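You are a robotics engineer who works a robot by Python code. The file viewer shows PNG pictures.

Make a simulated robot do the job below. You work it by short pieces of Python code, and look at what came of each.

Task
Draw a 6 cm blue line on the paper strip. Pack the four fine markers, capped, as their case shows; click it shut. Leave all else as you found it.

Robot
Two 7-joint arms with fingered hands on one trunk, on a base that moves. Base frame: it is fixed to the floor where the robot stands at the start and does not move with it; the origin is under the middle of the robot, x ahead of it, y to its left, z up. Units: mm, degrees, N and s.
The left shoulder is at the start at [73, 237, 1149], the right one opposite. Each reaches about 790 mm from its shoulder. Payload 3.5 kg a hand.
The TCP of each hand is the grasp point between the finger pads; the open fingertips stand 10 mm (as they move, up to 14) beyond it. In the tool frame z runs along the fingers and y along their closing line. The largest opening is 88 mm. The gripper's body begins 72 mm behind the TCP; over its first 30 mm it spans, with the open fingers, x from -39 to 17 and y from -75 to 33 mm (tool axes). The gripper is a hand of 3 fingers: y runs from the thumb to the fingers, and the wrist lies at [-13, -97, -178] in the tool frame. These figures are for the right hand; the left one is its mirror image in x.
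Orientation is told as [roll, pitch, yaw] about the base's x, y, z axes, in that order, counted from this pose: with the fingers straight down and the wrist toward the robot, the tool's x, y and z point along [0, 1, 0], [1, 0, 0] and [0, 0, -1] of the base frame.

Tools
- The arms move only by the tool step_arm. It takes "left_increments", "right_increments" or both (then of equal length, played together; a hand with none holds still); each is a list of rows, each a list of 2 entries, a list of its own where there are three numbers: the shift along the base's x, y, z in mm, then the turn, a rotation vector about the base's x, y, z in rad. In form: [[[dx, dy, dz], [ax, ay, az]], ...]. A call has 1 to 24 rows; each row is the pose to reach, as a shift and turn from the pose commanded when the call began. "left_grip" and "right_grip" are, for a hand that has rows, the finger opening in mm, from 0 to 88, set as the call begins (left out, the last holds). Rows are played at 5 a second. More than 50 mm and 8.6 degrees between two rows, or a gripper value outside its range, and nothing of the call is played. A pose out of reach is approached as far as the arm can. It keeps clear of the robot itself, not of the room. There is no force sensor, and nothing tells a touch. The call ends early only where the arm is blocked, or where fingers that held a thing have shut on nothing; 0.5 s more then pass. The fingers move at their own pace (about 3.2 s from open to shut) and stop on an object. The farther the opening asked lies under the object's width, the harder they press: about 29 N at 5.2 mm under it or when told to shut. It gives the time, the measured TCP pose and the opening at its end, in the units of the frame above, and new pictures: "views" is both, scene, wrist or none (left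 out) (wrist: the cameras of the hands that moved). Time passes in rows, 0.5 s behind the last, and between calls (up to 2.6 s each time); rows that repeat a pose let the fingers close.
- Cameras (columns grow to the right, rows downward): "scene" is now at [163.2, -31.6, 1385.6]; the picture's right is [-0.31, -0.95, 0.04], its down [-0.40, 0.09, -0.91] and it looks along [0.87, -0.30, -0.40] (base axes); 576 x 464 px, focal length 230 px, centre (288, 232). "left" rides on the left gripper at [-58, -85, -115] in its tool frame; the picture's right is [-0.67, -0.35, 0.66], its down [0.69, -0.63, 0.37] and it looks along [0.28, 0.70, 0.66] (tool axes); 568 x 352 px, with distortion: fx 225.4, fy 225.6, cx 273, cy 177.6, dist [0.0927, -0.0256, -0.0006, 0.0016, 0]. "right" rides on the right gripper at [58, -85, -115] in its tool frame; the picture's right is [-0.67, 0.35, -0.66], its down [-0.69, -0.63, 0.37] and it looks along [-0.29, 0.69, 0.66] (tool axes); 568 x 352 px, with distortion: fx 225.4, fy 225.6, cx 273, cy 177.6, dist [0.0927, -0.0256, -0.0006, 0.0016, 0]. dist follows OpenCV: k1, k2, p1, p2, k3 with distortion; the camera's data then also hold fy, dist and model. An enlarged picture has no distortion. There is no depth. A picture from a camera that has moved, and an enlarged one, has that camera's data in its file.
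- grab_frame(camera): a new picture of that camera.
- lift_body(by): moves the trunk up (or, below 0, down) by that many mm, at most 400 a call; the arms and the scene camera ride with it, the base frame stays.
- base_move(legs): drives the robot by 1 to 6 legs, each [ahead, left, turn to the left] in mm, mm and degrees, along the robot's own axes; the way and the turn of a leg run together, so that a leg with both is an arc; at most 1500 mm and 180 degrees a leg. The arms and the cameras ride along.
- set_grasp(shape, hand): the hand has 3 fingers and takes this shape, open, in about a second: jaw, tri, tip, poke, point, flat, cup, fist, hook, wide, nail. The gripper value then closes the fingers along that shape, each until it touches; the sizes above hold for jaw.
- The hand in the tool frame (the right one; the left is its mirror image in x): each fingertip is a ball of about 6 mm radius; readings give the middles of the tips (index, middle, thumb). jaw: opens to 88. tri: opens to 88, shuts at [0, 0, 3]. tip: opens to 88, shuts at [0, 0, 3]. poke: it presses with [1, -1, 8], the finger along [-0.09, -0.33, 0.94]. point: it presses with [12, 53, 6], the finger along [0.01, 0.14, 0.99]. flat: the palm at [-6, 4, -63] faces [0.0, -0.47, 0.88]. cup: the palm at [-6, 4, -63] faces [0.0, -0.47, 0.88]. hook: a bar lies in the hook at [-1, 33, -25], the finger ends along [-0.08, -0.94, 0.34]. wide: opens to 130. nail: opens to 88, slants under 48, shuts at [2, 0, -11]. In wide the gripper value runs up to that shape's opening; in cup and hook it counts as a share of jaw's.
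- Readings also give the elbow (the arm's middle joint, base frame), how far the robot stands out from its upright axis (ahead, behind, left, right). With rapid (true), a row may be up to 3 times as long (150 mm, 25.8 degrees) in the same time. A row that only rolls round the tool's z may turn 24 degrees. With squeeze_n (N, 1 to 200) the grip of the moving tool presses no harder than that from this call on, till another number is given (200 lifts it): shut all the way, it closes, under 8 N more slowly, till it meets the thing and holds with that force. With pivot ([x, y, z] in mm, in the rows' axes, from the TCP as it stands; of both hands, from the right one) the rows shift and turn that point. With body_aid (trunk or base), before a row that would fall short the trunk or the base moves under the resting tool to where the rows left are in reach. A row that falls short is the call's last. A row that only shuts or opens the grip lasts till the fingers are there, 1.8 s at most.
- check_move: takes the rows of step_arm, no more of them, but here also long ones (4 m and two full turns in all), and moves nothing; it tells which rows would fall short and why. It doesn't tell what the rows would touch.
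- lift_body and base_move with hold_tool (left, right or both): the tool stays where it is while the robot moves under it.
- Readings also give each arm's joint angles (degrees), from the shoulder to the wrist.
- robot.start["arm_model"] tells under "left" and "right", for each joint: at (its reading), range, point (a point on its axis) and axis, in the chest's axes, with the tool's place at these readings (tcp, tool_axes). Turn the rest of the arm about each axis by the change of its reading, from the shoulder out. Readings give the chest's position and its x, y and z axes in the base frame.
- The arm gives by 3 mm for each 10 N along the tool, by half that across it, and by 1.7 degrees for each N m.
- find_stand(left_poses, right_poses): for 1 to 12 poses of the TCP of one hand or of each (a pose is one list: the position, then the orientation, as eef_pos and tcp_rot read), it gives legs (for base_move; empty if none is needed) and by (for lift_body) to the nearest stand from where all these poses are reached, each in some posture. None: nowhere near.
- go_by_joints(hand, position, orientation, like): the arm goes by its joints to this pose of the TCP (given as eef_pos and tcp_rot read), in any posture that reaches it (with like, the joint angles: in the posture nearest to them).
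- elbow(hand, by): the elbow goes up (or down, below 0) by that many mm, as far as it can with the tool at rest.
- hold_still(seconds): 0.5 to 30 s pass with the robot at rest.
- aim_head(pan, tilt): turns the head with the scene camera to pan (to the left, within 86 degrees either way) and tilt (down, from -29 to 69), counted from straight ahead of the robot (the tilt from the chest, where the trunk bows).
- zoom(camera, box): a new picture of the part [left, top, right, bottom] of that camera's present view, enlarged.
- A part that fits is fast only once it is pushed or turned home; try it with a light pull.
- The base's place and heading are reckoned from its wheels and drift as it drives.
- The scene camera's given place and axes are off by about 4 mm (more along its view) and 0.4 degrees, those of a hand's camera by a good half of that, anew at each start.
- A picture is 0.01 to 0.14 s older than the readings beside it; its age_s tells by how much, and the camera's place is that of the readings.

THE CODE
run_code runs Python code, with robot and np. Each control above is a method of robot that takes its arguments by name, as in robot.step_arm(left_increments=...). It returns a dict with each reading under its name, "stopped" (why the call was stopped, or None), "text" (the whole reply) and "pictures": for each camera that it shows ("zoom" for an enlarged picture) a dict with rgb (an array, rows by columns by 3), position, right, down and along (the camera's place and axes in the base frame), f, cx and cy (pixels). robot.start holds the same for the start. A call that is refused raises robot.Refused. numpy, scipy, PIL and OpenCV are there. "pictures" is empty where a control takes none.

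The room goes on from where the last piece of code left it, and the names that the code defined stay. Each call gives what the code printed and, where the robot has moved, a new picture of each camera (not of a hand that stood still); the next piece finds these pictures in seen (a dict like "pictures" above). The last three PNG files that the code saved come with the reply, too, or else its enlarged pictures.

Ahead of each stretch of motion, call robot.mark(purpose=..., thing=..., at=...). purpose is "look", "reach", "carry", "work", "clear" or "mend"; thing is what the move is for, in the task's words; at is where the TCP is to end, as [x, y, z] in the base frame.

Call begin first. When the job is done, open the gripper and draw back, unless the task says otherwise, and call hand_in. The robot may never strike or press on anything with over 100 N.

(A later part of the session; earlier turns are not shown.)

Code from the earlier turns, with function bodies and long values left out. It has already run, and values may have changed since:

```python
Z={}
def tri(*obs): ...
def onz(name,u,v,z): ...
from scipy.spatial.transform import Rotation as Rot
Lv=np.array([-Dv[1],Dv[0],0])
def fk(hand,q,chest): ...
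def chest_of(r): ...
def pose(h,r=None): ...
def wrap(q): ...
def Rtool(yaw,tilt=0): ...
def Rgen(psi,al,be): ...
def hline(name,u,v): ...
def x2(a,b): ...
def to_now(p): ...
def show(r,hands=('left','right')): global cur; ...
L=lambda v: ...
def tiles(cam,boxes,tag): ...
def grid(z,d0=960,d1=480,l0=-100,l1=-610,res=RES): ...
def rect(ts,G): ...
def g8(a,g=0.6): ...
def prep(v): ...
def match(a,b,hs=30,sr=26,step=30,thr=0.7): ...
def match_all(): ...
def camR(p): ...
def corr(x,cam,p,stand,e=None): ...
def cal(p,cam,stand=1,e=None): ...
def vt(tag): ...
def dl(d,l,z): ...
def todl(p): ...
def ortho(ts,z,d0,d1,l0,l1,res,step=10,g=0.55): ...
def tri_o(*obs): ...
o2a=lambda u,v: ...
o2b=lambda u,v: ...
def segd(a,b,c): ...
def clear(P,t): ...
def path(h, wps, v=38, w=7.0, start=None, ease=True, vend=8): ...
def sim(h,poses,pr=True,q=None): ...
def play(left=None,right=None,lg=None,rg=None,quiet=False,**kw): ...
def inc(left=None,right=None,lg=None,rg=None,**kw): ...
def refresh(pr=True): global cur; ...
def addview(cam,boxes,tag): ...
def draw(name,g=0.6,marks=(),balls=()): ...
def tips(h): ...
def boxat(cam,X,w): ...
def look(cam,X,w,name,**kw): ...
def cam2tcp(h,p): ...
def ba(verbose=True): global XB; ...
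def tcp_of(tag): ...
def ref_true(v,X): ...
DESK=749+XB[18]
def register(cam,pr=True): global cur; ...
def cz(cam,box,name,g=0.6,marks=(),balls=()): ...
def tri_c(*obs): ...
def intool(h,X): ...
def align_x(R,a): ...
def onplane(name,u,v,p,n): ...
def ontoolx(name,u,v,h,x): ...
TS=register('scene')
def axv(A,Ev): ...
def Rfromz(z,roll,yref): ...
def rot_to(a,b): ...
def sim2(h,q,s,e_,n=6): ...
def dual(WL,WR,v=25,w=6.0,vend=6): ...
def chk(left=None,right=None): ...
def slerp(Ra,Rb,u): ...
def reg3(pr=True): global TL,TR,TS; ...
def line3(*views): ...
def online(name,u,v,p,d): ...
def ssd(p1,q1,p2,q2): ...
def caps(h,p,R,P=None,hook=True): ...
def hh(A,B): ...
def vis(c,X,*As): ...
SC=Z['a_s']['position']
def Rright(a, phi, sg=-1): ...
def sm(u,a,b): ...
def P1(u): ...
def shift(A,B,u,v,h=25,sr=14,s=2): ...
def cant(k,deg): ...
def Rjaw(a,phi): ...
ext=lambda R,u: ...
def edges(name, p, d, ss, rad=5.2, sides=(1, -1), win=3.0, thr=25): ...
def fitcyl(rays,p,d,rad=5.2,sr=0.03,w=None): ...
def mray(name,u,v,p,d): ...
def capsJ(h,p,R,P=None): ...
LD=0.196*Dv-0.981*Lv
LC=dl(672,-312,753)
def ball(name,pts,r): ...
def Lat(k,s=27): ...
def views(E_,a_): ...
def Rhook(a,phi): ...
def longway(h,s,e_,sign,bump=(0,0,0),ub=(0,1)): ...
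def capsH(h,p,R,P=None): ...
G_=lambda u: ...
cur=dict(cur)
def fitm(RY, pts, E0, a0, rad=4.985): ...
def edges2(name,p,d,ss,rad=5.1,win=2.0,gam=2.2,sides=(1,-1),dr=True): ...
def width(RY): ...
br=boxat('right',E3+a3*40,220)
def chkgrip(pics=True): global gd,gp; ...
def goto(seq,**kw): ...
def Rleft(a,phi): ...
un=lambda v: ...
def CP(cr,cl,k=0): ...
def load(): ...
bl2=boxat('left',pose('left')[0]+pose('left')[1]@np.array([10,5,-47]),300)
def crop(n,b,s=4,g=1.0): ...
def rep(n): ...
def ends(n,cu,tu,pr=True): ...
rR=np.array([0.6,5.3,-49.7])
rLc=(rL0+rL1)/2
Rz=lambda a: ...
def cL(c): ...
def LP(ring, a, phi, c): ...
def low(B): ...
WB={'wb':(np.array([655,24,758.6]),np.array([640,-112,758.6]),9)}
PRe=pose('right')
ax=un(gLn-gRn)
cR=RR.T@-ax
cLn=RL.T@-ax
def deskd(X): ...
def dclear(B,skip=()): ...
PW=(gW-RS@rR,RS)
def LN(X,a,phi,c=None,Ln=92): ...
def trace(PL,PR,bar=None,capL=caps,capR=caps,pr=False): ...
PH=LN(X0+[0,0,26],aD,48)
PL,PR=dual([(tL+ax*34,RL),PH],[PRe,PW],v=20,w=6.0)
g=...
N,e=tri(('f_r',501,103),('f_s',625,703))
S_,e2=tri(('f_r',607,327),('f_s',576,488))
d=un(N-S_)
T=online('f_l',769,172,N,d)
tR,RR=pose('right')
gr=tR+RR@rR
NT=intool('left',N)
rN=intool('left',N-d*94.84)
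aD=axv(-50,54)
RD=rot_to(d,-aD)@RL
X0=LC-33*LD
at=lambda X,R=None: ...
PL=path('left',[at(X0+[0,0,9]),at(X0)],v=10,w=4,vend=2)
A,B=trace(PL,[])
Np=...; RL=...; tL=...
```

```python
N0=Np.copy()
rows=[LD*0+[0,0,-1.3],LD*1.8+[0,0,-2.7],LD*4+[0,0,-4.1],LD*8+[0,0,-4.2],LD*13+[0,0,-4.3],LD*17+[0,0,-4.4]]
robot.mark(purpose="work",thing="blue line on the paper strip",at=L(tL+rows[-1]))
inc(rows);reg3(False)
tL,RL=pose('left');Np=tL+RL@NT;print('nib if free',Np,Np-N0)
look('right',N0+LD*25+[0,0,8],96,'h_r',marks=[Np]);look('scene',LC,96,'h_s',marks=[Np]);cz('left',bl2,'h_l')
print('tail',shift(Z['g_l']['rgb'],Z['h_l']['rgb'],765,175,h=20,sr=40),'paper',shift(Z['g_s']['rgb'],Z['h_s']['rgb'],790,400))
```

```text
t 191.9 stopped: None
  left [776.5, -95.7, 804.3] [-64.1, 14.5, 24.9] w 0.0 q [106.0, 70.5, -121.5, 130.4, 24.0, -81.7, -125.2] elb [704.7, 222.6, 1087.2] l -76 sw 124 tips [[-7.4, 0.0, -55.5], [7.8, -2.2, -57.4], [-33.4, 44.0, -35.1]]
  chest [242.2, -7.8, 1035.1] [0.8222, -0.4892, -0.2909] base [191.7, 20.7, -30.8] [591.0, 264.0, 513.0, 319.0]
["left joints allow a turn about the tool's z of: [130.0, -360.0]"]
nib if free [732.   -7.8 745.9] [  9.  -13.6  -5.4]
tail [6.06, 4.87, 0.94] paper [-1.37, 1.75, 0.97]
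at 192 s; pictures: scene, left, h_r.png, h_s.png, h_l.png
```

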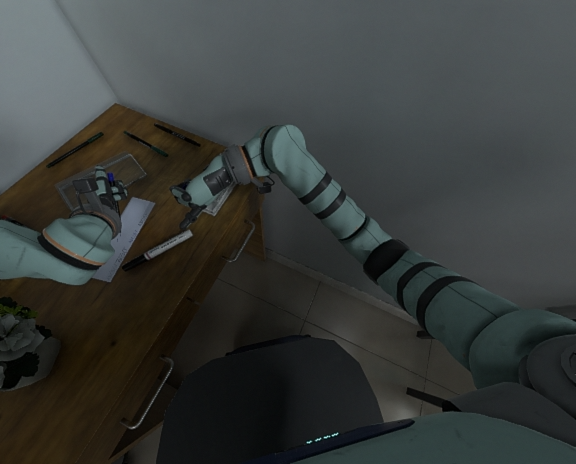

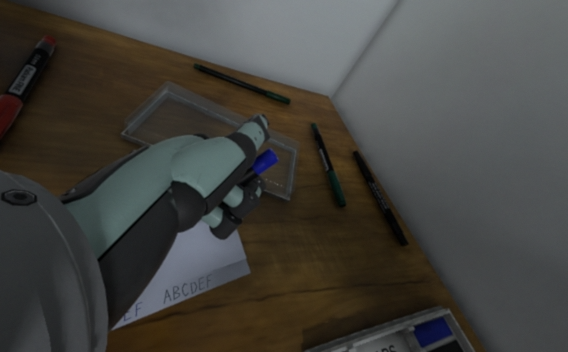

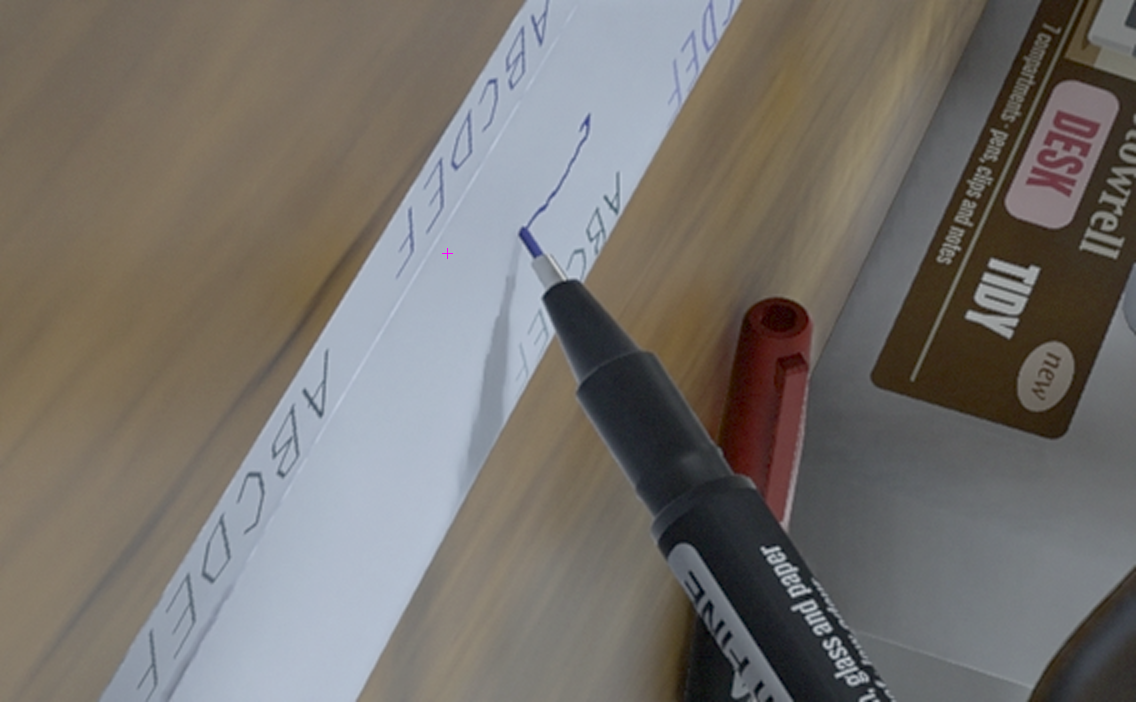

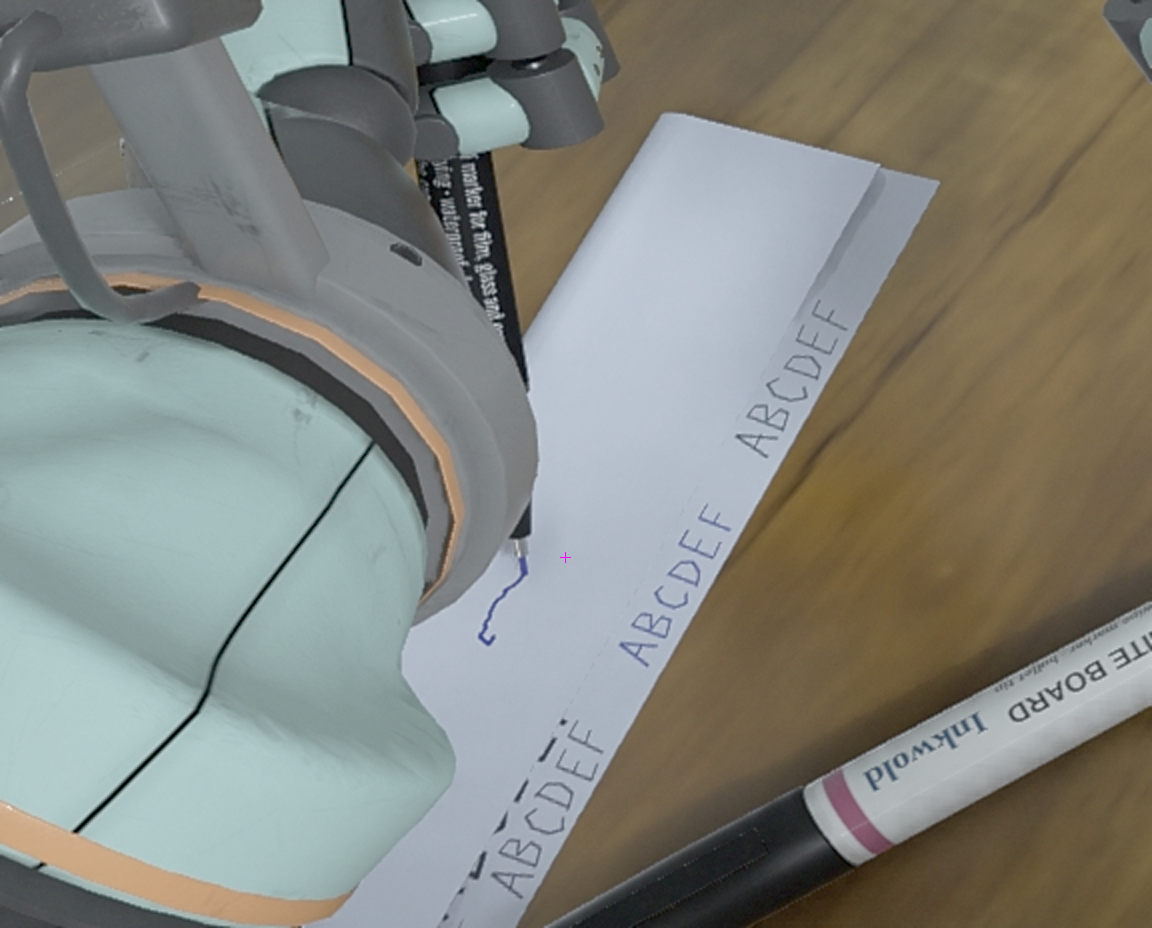

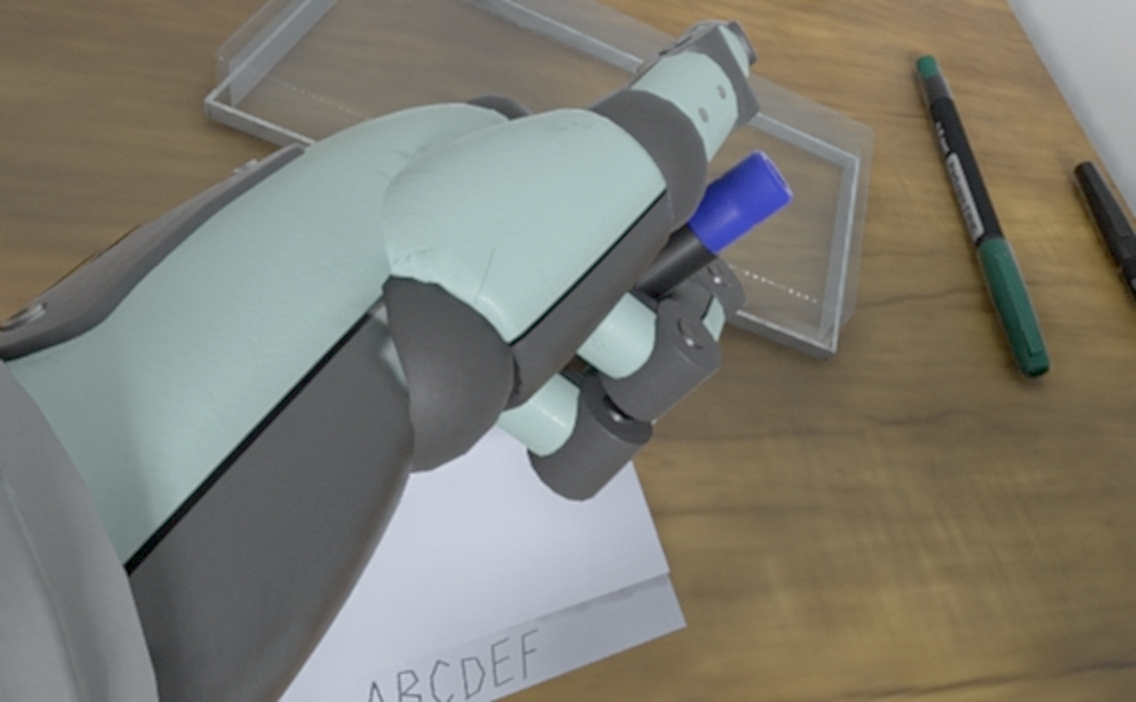

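```python
Nn,e=tri(('h_r',523,228),('h_s',525,576));print(Nn,e,intool('left',Nn))
ZP=Nn[2];LS=onz('h_s',484,644,ZP);print(LS,onz('h_r',590,115,ZP),(Nn-LS)@LD,'lag',(Np-Nn)@LD)
rem=57-(Nn-LS)@LD-1.2
rows=[LD*rem*u+[0,0,1.0*u] for u in (0.15,0.4,0.65,0.87,1)]
robot.mark(purpose="work",thing="blue line on the paper strip",at=L(tL+rows[-1]))
inc(rows);reg3(False)
tL,RL=pose('left');Np=tL+RL@NT;print('nib if free',Np,Np-N0)
look('right',N0+LD*35+[0,0,4],130,'i_r',marks=[Np,LS+60*LD]);look('scene',LC,96,'i_s',marks=[Np,LS+60*LD])
print('paper',shift(Z['g_s']['rgb'],Z['i_s']['rgb'],790,400))
```

```text
[729.9  -2.1 750.1] [0.1 0.1] [ 92.5  11.8 -69.1]
[722.3   8.7 750.1] [722.2  10.6 750.1] 13.200959073933344 lag 5.9370195553492175
t 193.2 stopped: None
  left [796.5, -130.9, 806.1] [-64.1, 14.5, 24.9] w 0.0 q [107.9, 64.8, -120.4, 122.8, 27.1, -77.4, -126.6] elb [710.3, 195.0, 1089.7] l -103 sw 125 tips [[-7.4, 0.0, -55.5], [7.8, -2.2, -57.4], [-33.4, 44.0, -35.1]]
  chest [241.8, -8.3, 1034.1] [0.8225, -0.4893, -0.2899] base [191.7, 20.7, -30.8] [627.0, 264.0, 489.0, 319.0]
["left joints allow a turn about the tool's z of: [140.0, -360.0]"]
nib if free [754.  -42.4 747. ] [ 31.  -48.2  -4.2]
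paper [3.51, 2.78, 0.95]
at 193 s; pictures: scene, left, i_r.png, i_s.png
```

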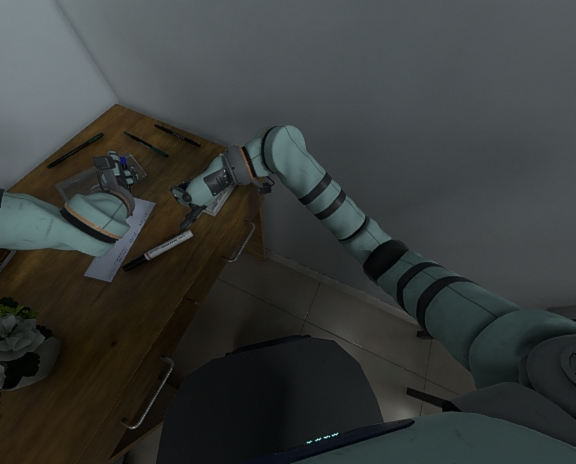

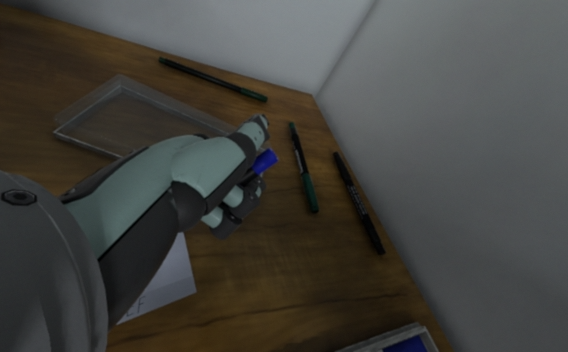

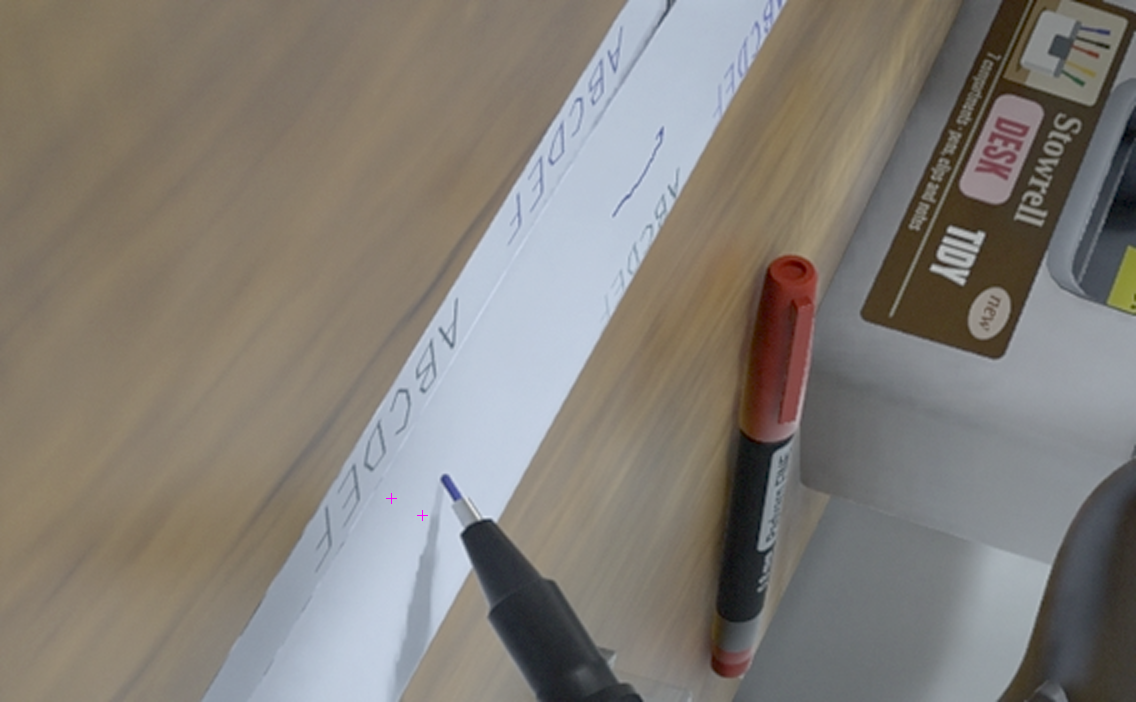

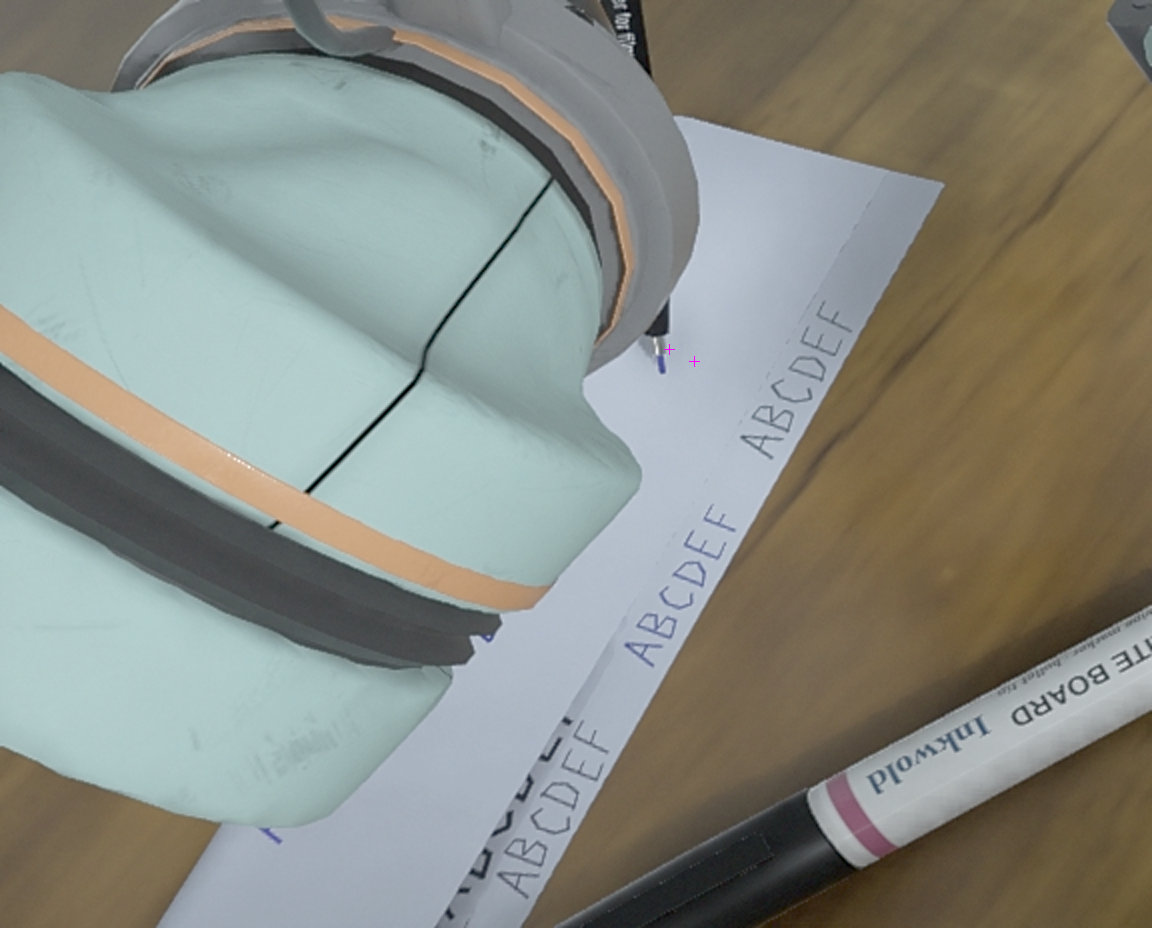

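```python
Nn2,e=tri(('i_r',444,475),('i_s',662,373));print(Nn2,e,intool('left',Nn2))
LX=np.cross([0,0,1.],LD)
f=lambda X:np.round([(X-LS)@LD,(X-LS)@LX,X[2]],2).tolist()
print('nib',f(Nn2),'prev',f(Nn),'free',f(Np))
print([f(onz('h_s',*p,ZP))[:2] for p in ((492,638),(486,644),(480,638),(490,618),(492,607),(502,594),(518,583),(525,576))])
print([f(onz('i_r',*p,ZP))[:2] for p in ((662,128),(613,216))])
print('desk ref',shift(Z['g_s']['rgb'],Z['i_s']['rgb'],908,783))
```

```text
[752.5 -37.5 750.4] [0.1 0.1] [ 92.8  12.2 -67.9]
nib [55.19, -1.44, 750.4] prev [13.2, 0.18, 750.14] free [60.09, -3.03, 747.02]
[[1.32, -0.69], [0.08, -0.31], [0.84, 1.2], [4.58, 1.55], [6.51, 2.29], [9.1, 1.96], [11.62, 0.48], [13.09, 0.05]]
[[-3.84, 6.24], [11.29, 6.69]]
desk ref [2.6, 4.12, 0.98]
at 193 s; pictures: none, as the robot has not moved
```

```python
seq=[(59,-0.8,-0.3),(60.6,-0.5,0.5),(58,-0.3,1.8),(52,-0.1,2.4),(45,0.1,2.9),(38,0.3,3.4),(31,0.5,3.9),(24,0.6,4.3),(17,0.8,4.7),(10,1.0,5.1),(5.5,1.0,5.4),(3.5,1.0,5.6)]
n0=np.array(f(Nn2))
rows=[LD*(s-n0[0]+1.2*max(dz,0))+LX*(x-n0[1]-0.33*max(dz,0))+[0,0,-0.3-dz] for s,x,dz in seq]
robot.mark(purpose="work",thing="blue line on the paper strip",at=L(tL+rows[-1]))
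inc(rows);reg3(False)
tL,RL=pose('left');Np=tL+RL@NT;print('nib if free',f(Np))
look('right',N0+LD*35+[0,0,4],130,'j_r',marks=[LS,LS+60*LD]);look('scene',LC,96,'j_s')
print('paper',shift(Z['g_s']['rgb'],Z['j_s']['rgb'],790,400),'ref',shift(Z['g_s']['rgb'],Z['j_s']['rgb'],908,783))
```

```text
t 195.8 stopped: None
  left [774.9, -93.1, 800.1] [-64.0, 14.5, 24.9] w 0.0 q [105.3, 70.3, -122.1, 130.3, 23.0, -81.9, -124.5] elb [703.3, 226.3, 1084.0] l -72 sw 125 tips [[-7.4, 0.0, -55.5], [7.8, -2.2, -57.4], [-33.4, 44.0, -35.1]]
  chest [241.6, -8.0, 1034.1] [0.8226, -0.4894, -0.2896] base [191.7, 20.7, -30.8] [588.0, 264.0, 513.0, 319.0]
["left joints allow a turn about the tool's z of: [130.0, -360.0]"]
nib if free [16.69, -0.52, 742.33]
paper [np.int64(14), np.int64(0), np.float32(0.07579553)] ref [3.41, 2.72, 0.98]
at 196 s; pictures: scene, left, j_r.png, j_s.png
```

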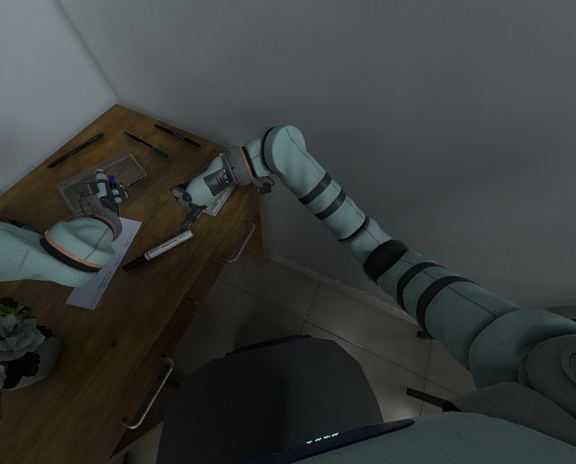

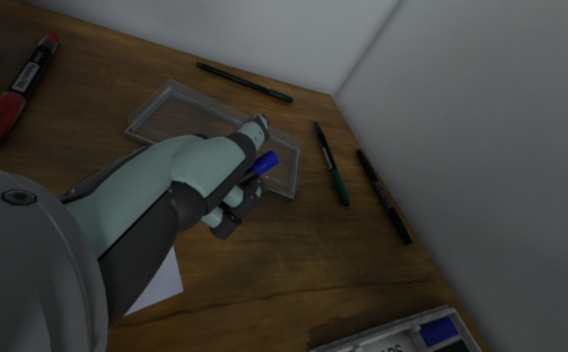

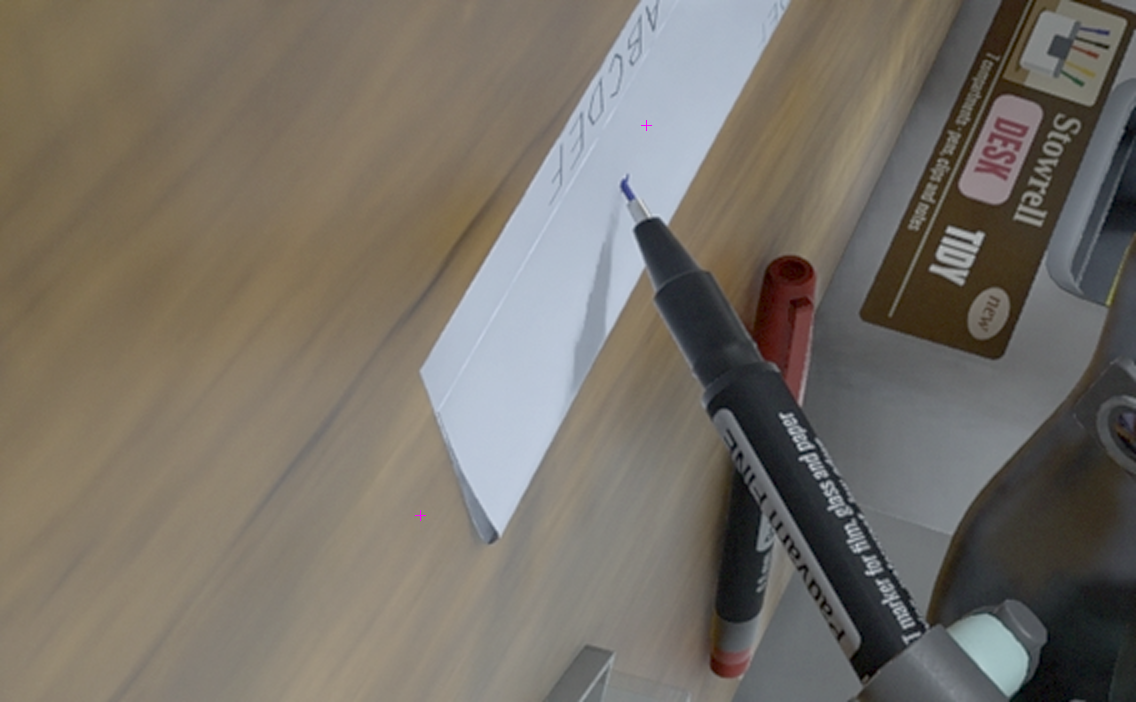

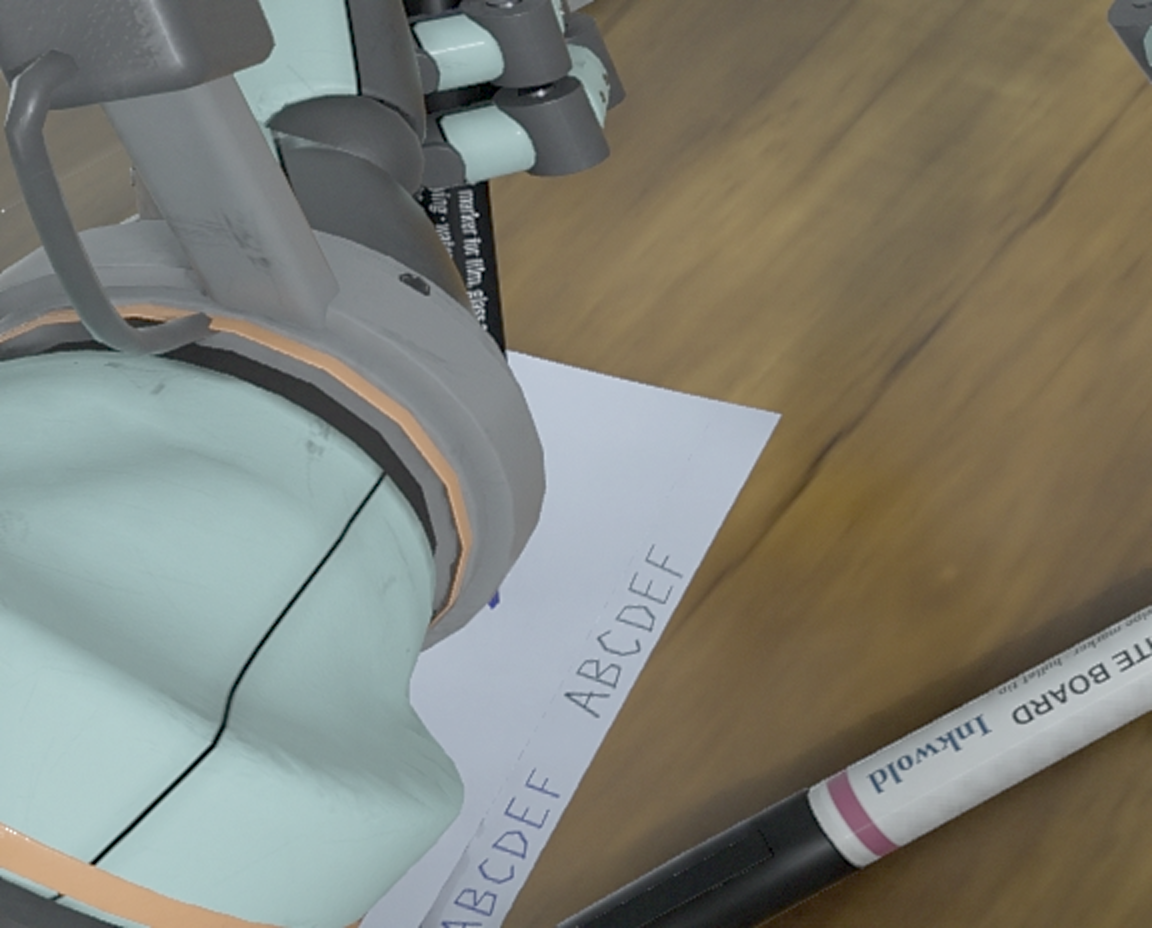

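```python
C0=onz('i_s',944,184,749.9);C1=onz('j_s',781,414,749.9);print('corner',f(C0),f(C1),f(onz('j_r',419,371,749.9)))
print('edge',f(onz('i_s',527,926,749.9)),f(onz('j_s',502,926,749.9)))
Nn3,e=tri(('j_r',623,181),('j_s',494,602));print('nib',f(Nn3),e,intool('left',Nn3),'on paper',f(Nn3-C1+C0))
tR,RR=pose('right');ch=chest_of(cur);qL=np.array(cur['left_joint angles']);qR=np.array(cur['right_joint angles'])
TH=np.array(cur['right_fingertips'][2])
print('thumb',f(tR+RR@TH),'left wrist',f(tL+RL@[13,-97,-178]),'flange',f(tL+RL@[13,-44,-106]),'ring',f(tL+RL@rN))
look('scene',tR+RR@TH,96,'k_s',balls=[(tR+RR@TH,6)]);look('right',tR+RR@TH,130,'k_r',balls=[(tR+RR@TH,6)])
```

```text
corner [104.5, -29.87, 749.9] [52.92, -24.64, 749.9] [53.08, -25.49, 749.9]
edge [-42.87, -31.21, 749.9] [-44.01, -27.34, 749.9]
nib [7.54, 3.33, 750.25] [0.1 0.1] [ 90.5  12.5 -74.1] on paper [59.11, -1.91, 750.25]
thumb [29.92, -163.36, 846.7] left wrist [-63.96, -62.26, 889.53] flange [7.16, -30.64, 845.48] ring [72.31, 4.91, 818.98]
at 196 s; pictures: k_s.png, k_r.png
```

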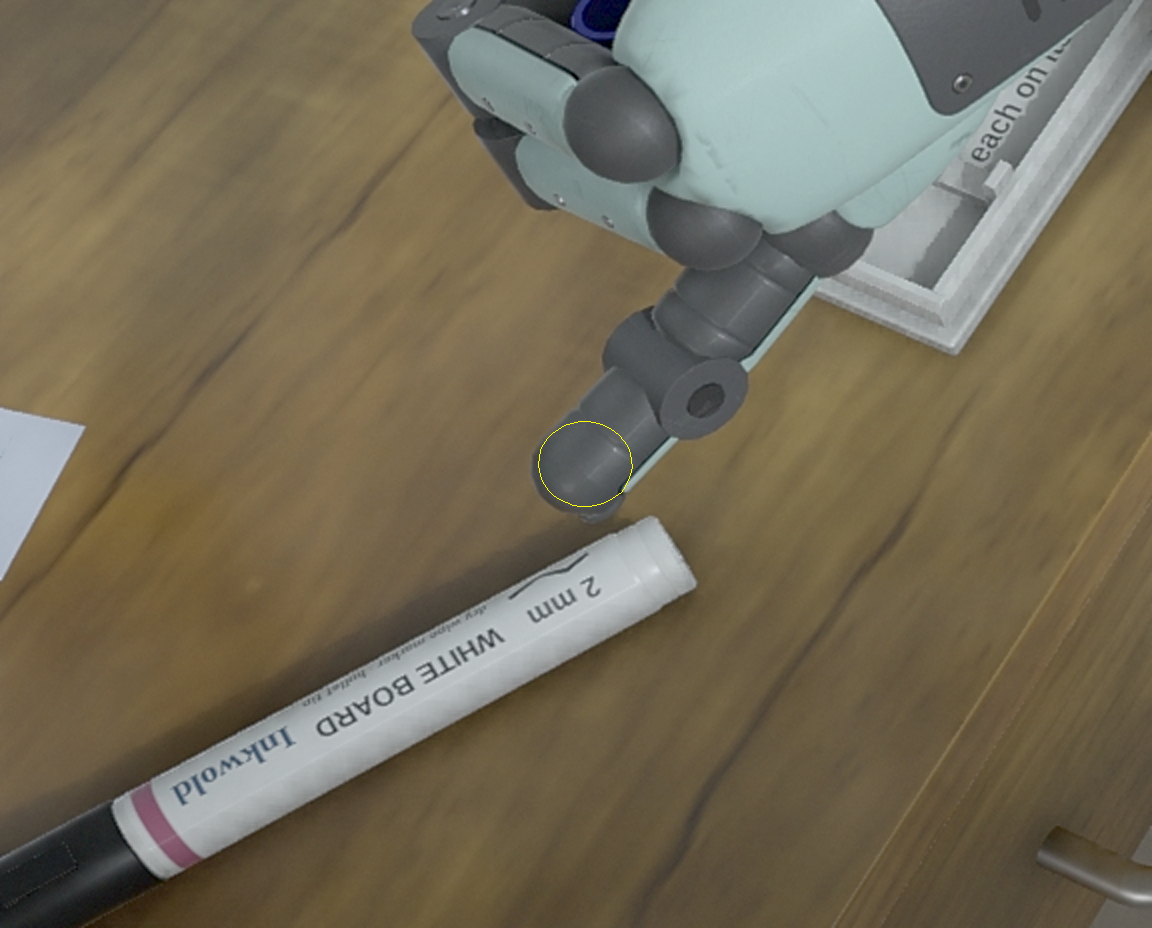

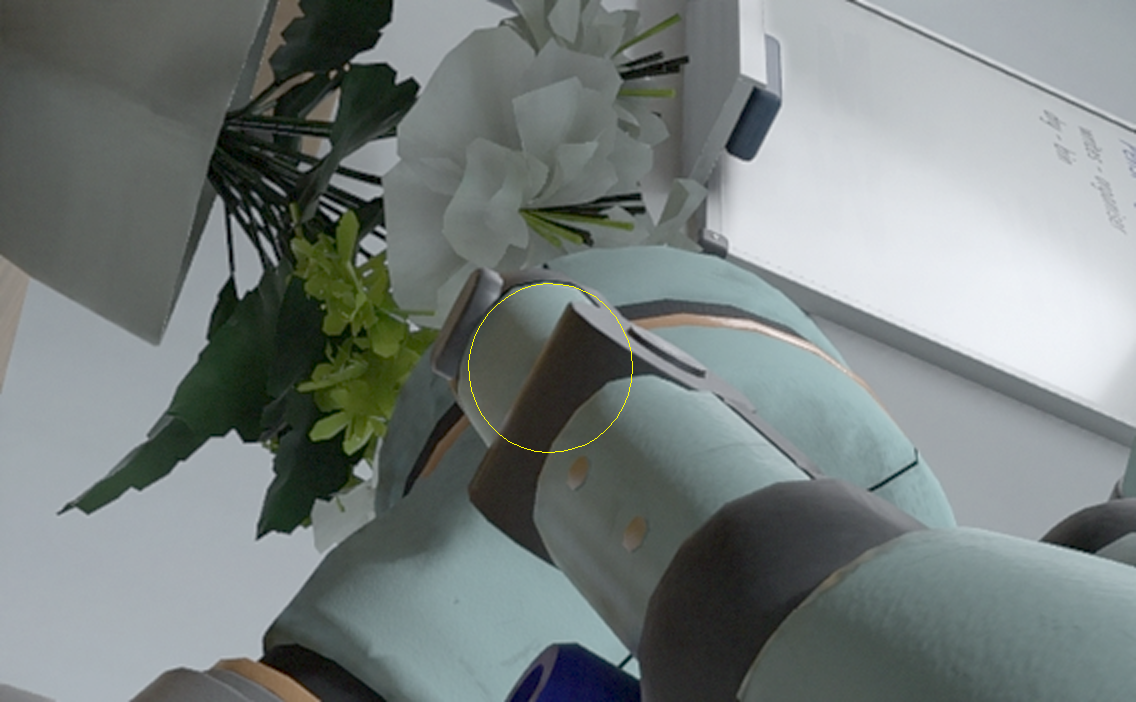

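```python
F=lambda s,x,z:np.array([*(LS+LD*s+LX*x)[:2],z])
CASE={'case%d'%i:(dl(d_,-420,755),dl(d_,-570,755),9) for i,d_ in enumerate((530,548,566,584,597))}
capE=rR+cR*33.6
RC=[]
for n in ([0.73,-0.05,0.68],[0.8,0.1,0.59],[0.6,0.2,0.77]):
    n=un(np.array(n))
    for yaw in (-45,-30,-15,0,15):
        R=Rz(yaw)@rot_to(RR@n,np.array([0,0,-1.]))@RR;q=qR;s_=(tR,RR);o=[]
        for X in (F(42,2,757),F(94,-3,757)):
            e_=(X-R@TH,R);q,tr,m=sim2('right',q,s_,e_,n=4);s_=e_;P=fk('right',q,ch)[2];A=caps('right',*e_,P)
            o.append([m[0],P[3]@Lv,m[3],dclear(A,('thumb',))[0],hh(A,CASE)[0],hh(A,WB)[0],(e_[0]+R@capE)[2]-DESK])
        o=np.min(o,0);print(n.round(2),yaw,q.round(),o.round().tolist())
        if o[0]>12:RC.append((n,yaw,R,A))
cN=un(np.array([90.8,12.5,-72.6])-rN)
res=[]
for az in (-25,5,35,65,95,125):
    for el in (42,52):
      for phi in range(-60,61,15):
        a=axv(az,el);q=qL;s_=(tL,RL);o=[];Bs=[]
        for X in (F(59,0,750),F(3,0,747)):
            e_=LN(X,a,phi,cN,94.5);q,tr,m=sim2('left',q,s_,e_,n=5 if q is qL else 1);s_=e_;B=caps('left',*e_,fk('left',q,ch)[2]);Bs.append((X,B))
            o.append([m[0],m[1],low(B)[0],hh(WB,B)[0],vis(SC,X,B)[0]])
        o=np.min(o,0)
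        if o[0]<5 or o[1]<12 or o[2]<15:continue
        h_=[round(min(hh(A,dict(B,bar=(X,X+a*128,5)))[0] for X,B in Bs)) for n,yaw,R,A in RC]
        if max(h_)>12:print(az,el,phi,o.round().tolist(),'rot',round(np.degrees(Rot.from_matrix(e_[1]@RL.T).magnitude())),h_)
```

```text
[ 0.7 -0.1  0.7] -45 [ 63.  -5. -29.  70.  46. -57. -54.] [13.0, -397.0, 92.0, 21.0, 9.0, 6.0, 18.0]
[ 0.7 -0.1  0.7] -30 [ 71.  -3. -31.  57.  72. -56. -78.] [18.0, -422.0, 83.0, 21.0, 9.0, 26.0, 18.0]
[ 0.7 -0.1  0.7] -15 [  82.   -6.  -26.   33.   96.  -64. -106.] [16.0, -416.0, 73.0, 21.0, 8.0, 58.0, 18.0]
[ 0.7 -0.1  0.7] 0 [  95.  -12.  -20.    8.  111.  -77. -126.] [-99.0, -392.0, 70.0, 21.0, 11.0, 79.0, 18.0]
[ 0.7 -0.1  0.7] 15 [  92.  -11.  -17.   16.  107.  -90. -123.] [-99.0, -397.0, 66.0, 21.0, 30.0, 78.0, 18.0]
[0.8 0.1 0.6] -45 [ 63.  -6. -31.  71.  39. -60. -56.] [12.0, -394.0, 95.0, 28.0, 19.0, 16.0, 24.0]
[0.8 0.1 0.6] -30 [ 70.  -3. -33.  62.  64. -56. -79.] [17.0, -419.0, 87.0, 28.0, 19.0, 32.0, 24.0]
[0.8 0.1 0.6] -15 [  78.   -5.  -29.   45.   87.  -62. -105.] [17.0, -419.0, 79.0, 28.0, 19.0, 60.0, 24.0]
[0.8 0.1 0.6] 0 [  89.   -9.  -24.   22.  104.  -73. -127.] [-99.0, -403.0, 73.0, 28.0, 21.0, 79.0, 24.0]
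[0.8 0.1 0.6] 15 [ 102.  -14.  -17.   -2.  112.  -84. -145.] [-99.0, -378.0, 68.0, 28.0, 38.0, 79.0, 24.0]
[0.6 0.2 0.8] -45 [ 78.  -4. -38.  57.  56. -70. -43.] [16.0, -419.0, 94.0, 23.0, 50.0, 47.0, 28.0]
[0.6 0.2 0.8] -30 [ 84.  -5. -38.  45.  74. -67. -68.] [17.0, -420.0, 87.0, 23.0, 50.0, 59.0, 28.0]
[0.6 0.2 0.8] -15 [  99.  -13.  -31.   11.   95.  -67. -105.] [9.0, -397.0, 81.0, 23.0, 50.0, 79.0, 28.0]
[0.6 0.2 0.8] 0 [ 100.  -14.  -32.    8.  103.  -76. -116.] [-99.0, -373.0, 76.0, 23.0, 54.0, 79.0, 28.0]
[0.6 0.2 0.8] 15 [  93.  -12.  -29.   23.   99.  -88. -115.] [-99.0, -389.0, 72.0, 23.0, 68.0, 79.0, 28.0]
5 42 15 [16.0, 28.0, 36.0, 64.0, 13.0] rot 42 [17, 17, 17, 6, 8, 9, 9, 9]
5 52 15 [13.0, 15.0, 45.0, 52.0, -9.0] rot 40 [18, 18, 18, 7, 11, 13, 15, 15]
35 42 -30 [15.0, 30.0, 37.0, 67.0, -2.0] rot 72 [8, 13, 14, -11, 2, 4, -14, 3]
35 42 -15 [15.0, 24.0, 33.0, 58.0, -5.0] rot 65 [21, 21, 21, 16, 18, 20, 21, 20]
35 52 -15 [15.0, 20.0, 43.0, 51.0, -33.0] rot 64 [18, 20, 20, 0, 10, 13, 7, 16]
65 42 -45 [14.0, 22.0, 34.0, 59.0, -6.0] rot 94 [-3, 18, 21, -22, -2, 14, -23, -3]
65 52 -45 [7.0, 20.0, 44.0, 55.0, -6.0] rot 94 [-32, -9, 14, -52, -28, -4, -43, -20]
at 196 s; pictures: none, as the robot has not moved
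```

```python
nP=un(np.array([0.74,0.0,0.67]));RP=Rz(-25)@rot_to(RR@nP,np.array([0,0,-1.]))@RR
thp=lambda X:(np.array(X)-RP@TH,RP)
aD=axv(8,44);PH=LN(F(3,0.5,768),aD,12,cN,94.5)
up1=tL-LD*3.6+[0,0,3];up2=tL-LD*6+[0,0,9]
mid=lambda a,b,u:(a[0]+(b[0]-a[0])*u,ext(b[1]@a[1].T,u)@a[1])
E1=thp(F(42,0.5,763));E0=thp(F(46,-22,790))
PL,PR=dual([(up2,RL),mid((up2,RL),PH,.8),PH,PH],[mid((tR,RR),E0,.05),mid((tR,RR),E0,.72),E0,E1],v=20,w=6,vend=4)
PL=[(up1,RL)]+PL[1:]
A,B=trace(PL,PR,(rN,rN+cN*95),pr=True)
print([f(p+R@(rN+cN*94.5)) for p,R in PL]);print([round(min(hh(caps('right',*p),WB)[0],hh(caps('right',*p),CASE)[0])) for p in PR])
```

```text
[13.0, 36.0, 22.0, 74.0, 144.0, 49.0, 68.0, -452.0, 125.0] ('thumb', 'wrist')
[12.0, 35.0, 22.0, 71.0, 136.0, 55.0, 66.0, -451.0, 124.0] ('thumb', 'wrist')
[12.0, 35.0, 22.0, 65.0, 129.0, 56.0, 63.0, -451.0, 123.0] ('thumb', 'wrist')
[12.0, 33.0, 22.0, 60.0, 121.0, 57.0, 61.0, -450.0, 122.0] ('thumb', 'wrist')
[12.0, 32.0, 23.0, 55.0, 112.0, 57.0, 60.0, -449.0, 121.0] ('thumb', 'flange')
[12.0, 31.0, 24.0, 50.0, 98.0, 57.0, 58.0, -447.0, 120.0] ('thumb', 'flange')
[12.0, 29.0, 26.0, 46.0, 83.0, 57.0, 51.0, -444.0, 119.0] ('f1', 'flange')
[13.0, 27.0, 29.0, 37.0, 67.0, 57.0, 44.0, -440.0, 119.0] ('f1', 'flange')
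[13.0, 25.0, 32.0, 29.0, 50.0, 58.0, 36.0, -434.0, 118.0] ('f1', 'flange')
[13.0, 22.0, 34.0, 25.0, 36.0, 58.0, 25.0, -426.0, 118.0] ('palm', 'flange')
[13.0, 21.0, 34.0, 25.0, 28.0, 58.0, 13.0, -419.0, 118.0] ('palm', 'flange')
[13.0, 19.0, 34.0, 26.0, 26.0, 58.0, 6.0, -414.0, 118.0] ('palm', 'flange')
[13.0, 19.0, 34.0, 27.0, 26.0, 58.0, 3.0, -412.0, 118.0] ('palm', 'flange')
13 rows; min [mL mR flowers hh bar deskL deskR elbR sw] [12.0, 19.0, 22.0, 25.0, 26.0, 49.0, 3.0, -452.0, 118.0] end [ 102.   76. -112.  131.   48.  -95.  -94.] [ 70.  -4. -36.  63.  70. -59. -73.]
[[4.94, 2.87, 752.24], [1.18, 2.62, 757.84], [-1.59, 1.9, 757.23], [-3.32, 1.15, 757.23], [-4.05, 0.49, 757.85], [-3.79, 0.04, 759.11], [-2.58, -0.09, 761.02], [-0.69, 0.17, 763.33], [1.38, 0.71, 765.63], [3.02, 1.25, 767.35], [3.02, 1.25, 767.35], [3.02, 1.25, 767.35], [3.02, 1.25, 767.35]]
[73, 68, 59, 52, 47, 45, 46, 48, 47, 42, 31, 24, 21]
at 196 s; pictures: none, as the robot has not moved
```

```python
up2=tL-LD*7+[0,0,15]
PL,PR=dual([(up2,RL),mid((up2,RL),PH,.8),PH,PH],[mid((tR,RR),E0,.06),mid((tR,RR),E0,.72),E0,E1],v=20,w=6,vend=4)
PL=[(up1,RL)]+PL[1:]
A,B=trace(PL,PR,(rN,rN+cN*95));print([f(p+R@(rN+cN*94.5))[2] for p,R in PL])
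if chk(PL,PR):
    robot.mark(purpose="mend",thing="paper strip",at=L(E1[0]))
    play(PL,PR);reg3()
    tL,RL=pose('left');tR,RR=pose('right');Np=tL+RL@(rN+cN*94.5);th=tR+RR@np.array(cur['right_fingertips'][2]);print('thumb',f(th),'nib',f(Np))
    look('right',(Np+th)/2,130,'l_r',marks=[Np],balls=[(th,6)]);look('scene',F(10,0,755),96,'l_s',marks=[Np],balls=[(th,6)]);look('left',th,160,'l_l',balls=[(th,6)])
```

```text
13 rows; min [mL mR flowers hh bar deskL deskR elbR sw] [11.0, 19.0, 22.0, 25.0, 26.0, 49.0, 3.0, -452.0, 118.0] end [ 102.   76. -112.  131.   48.  -95.  -94.] [ 70.  -4. -36.  63.  70. -59. -73.]
[752.24, 764.01, 762.41, 761.44, 761.14, 761.5, 762.56, 764.17, 765.89, 767.35, 767.35, 767.35, 767.35]
['every row is in reach']
t 198.9 stopped: None
  left [824.0, -20.7, 825.0] [-71.9, 36.7, 58.5] w 0.0 q [101.5, 76.5, -111.6, 131.0, 47.6, -96.0, -93.8] elb [695.8, 258.2, 1087.9] l -39 sw 118 tips [[-7.4, 0.0, -55.5], [7.8, -2.2, -57.4], [-33.4, 44.0, -35.1]]
  right [803.1, -66.8, 768.8] [-47.7, 0.0, 90.7] w 0.0 q [76.9, 2.7, -49.7, 63.5, 77.1, -48.9, -68.7] elb [423.2, -302.4, 884.3] l -446 sw 49 tips [[5.7, -1.7, -55.1], [-9.1, -2.0, -56.9], [40.7, 40.9, -35.2]]
  chest [241.6, -7.8, 1034.5] [0.8224, -0.4895, -0.2898] base [191.7, 20.7, -30.8] [576.0, 264.0, 536.0, 309.0]
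["left joints allow a turn about the tool's z of: [140.0, -90.0]", "right joints allow a turn about the tool's z of: [50.0, -50.0]"]
left reg n 616 e [ 1.16  0.91 -0.2  -0.02  0.1  -0.08] res 0.06
  tcp [823.4 -19.  823.7] dl [ 748.1 -344.5  823.7] [-71.7  36.7  58.4]
right reg n 90 e [-2.95  1.87  1.15  0.05  0.09  0.01] res 0.06
  tcp [800.3 -64.6 769.5] dl [ 708.8 -377.1  769.5] [-47.6  -0.   90.8]
scene reg n 716 e [-0.4   0.68 -0.04 -0.02 -0.01 -0.02] res 0.05
thumb [40.88, 0.94, 763.18] nib [2.28, 2.57, 765.25]
at 199 s; pictures: scene, right, left, l_r.png, l_s.png, l_l.png
```

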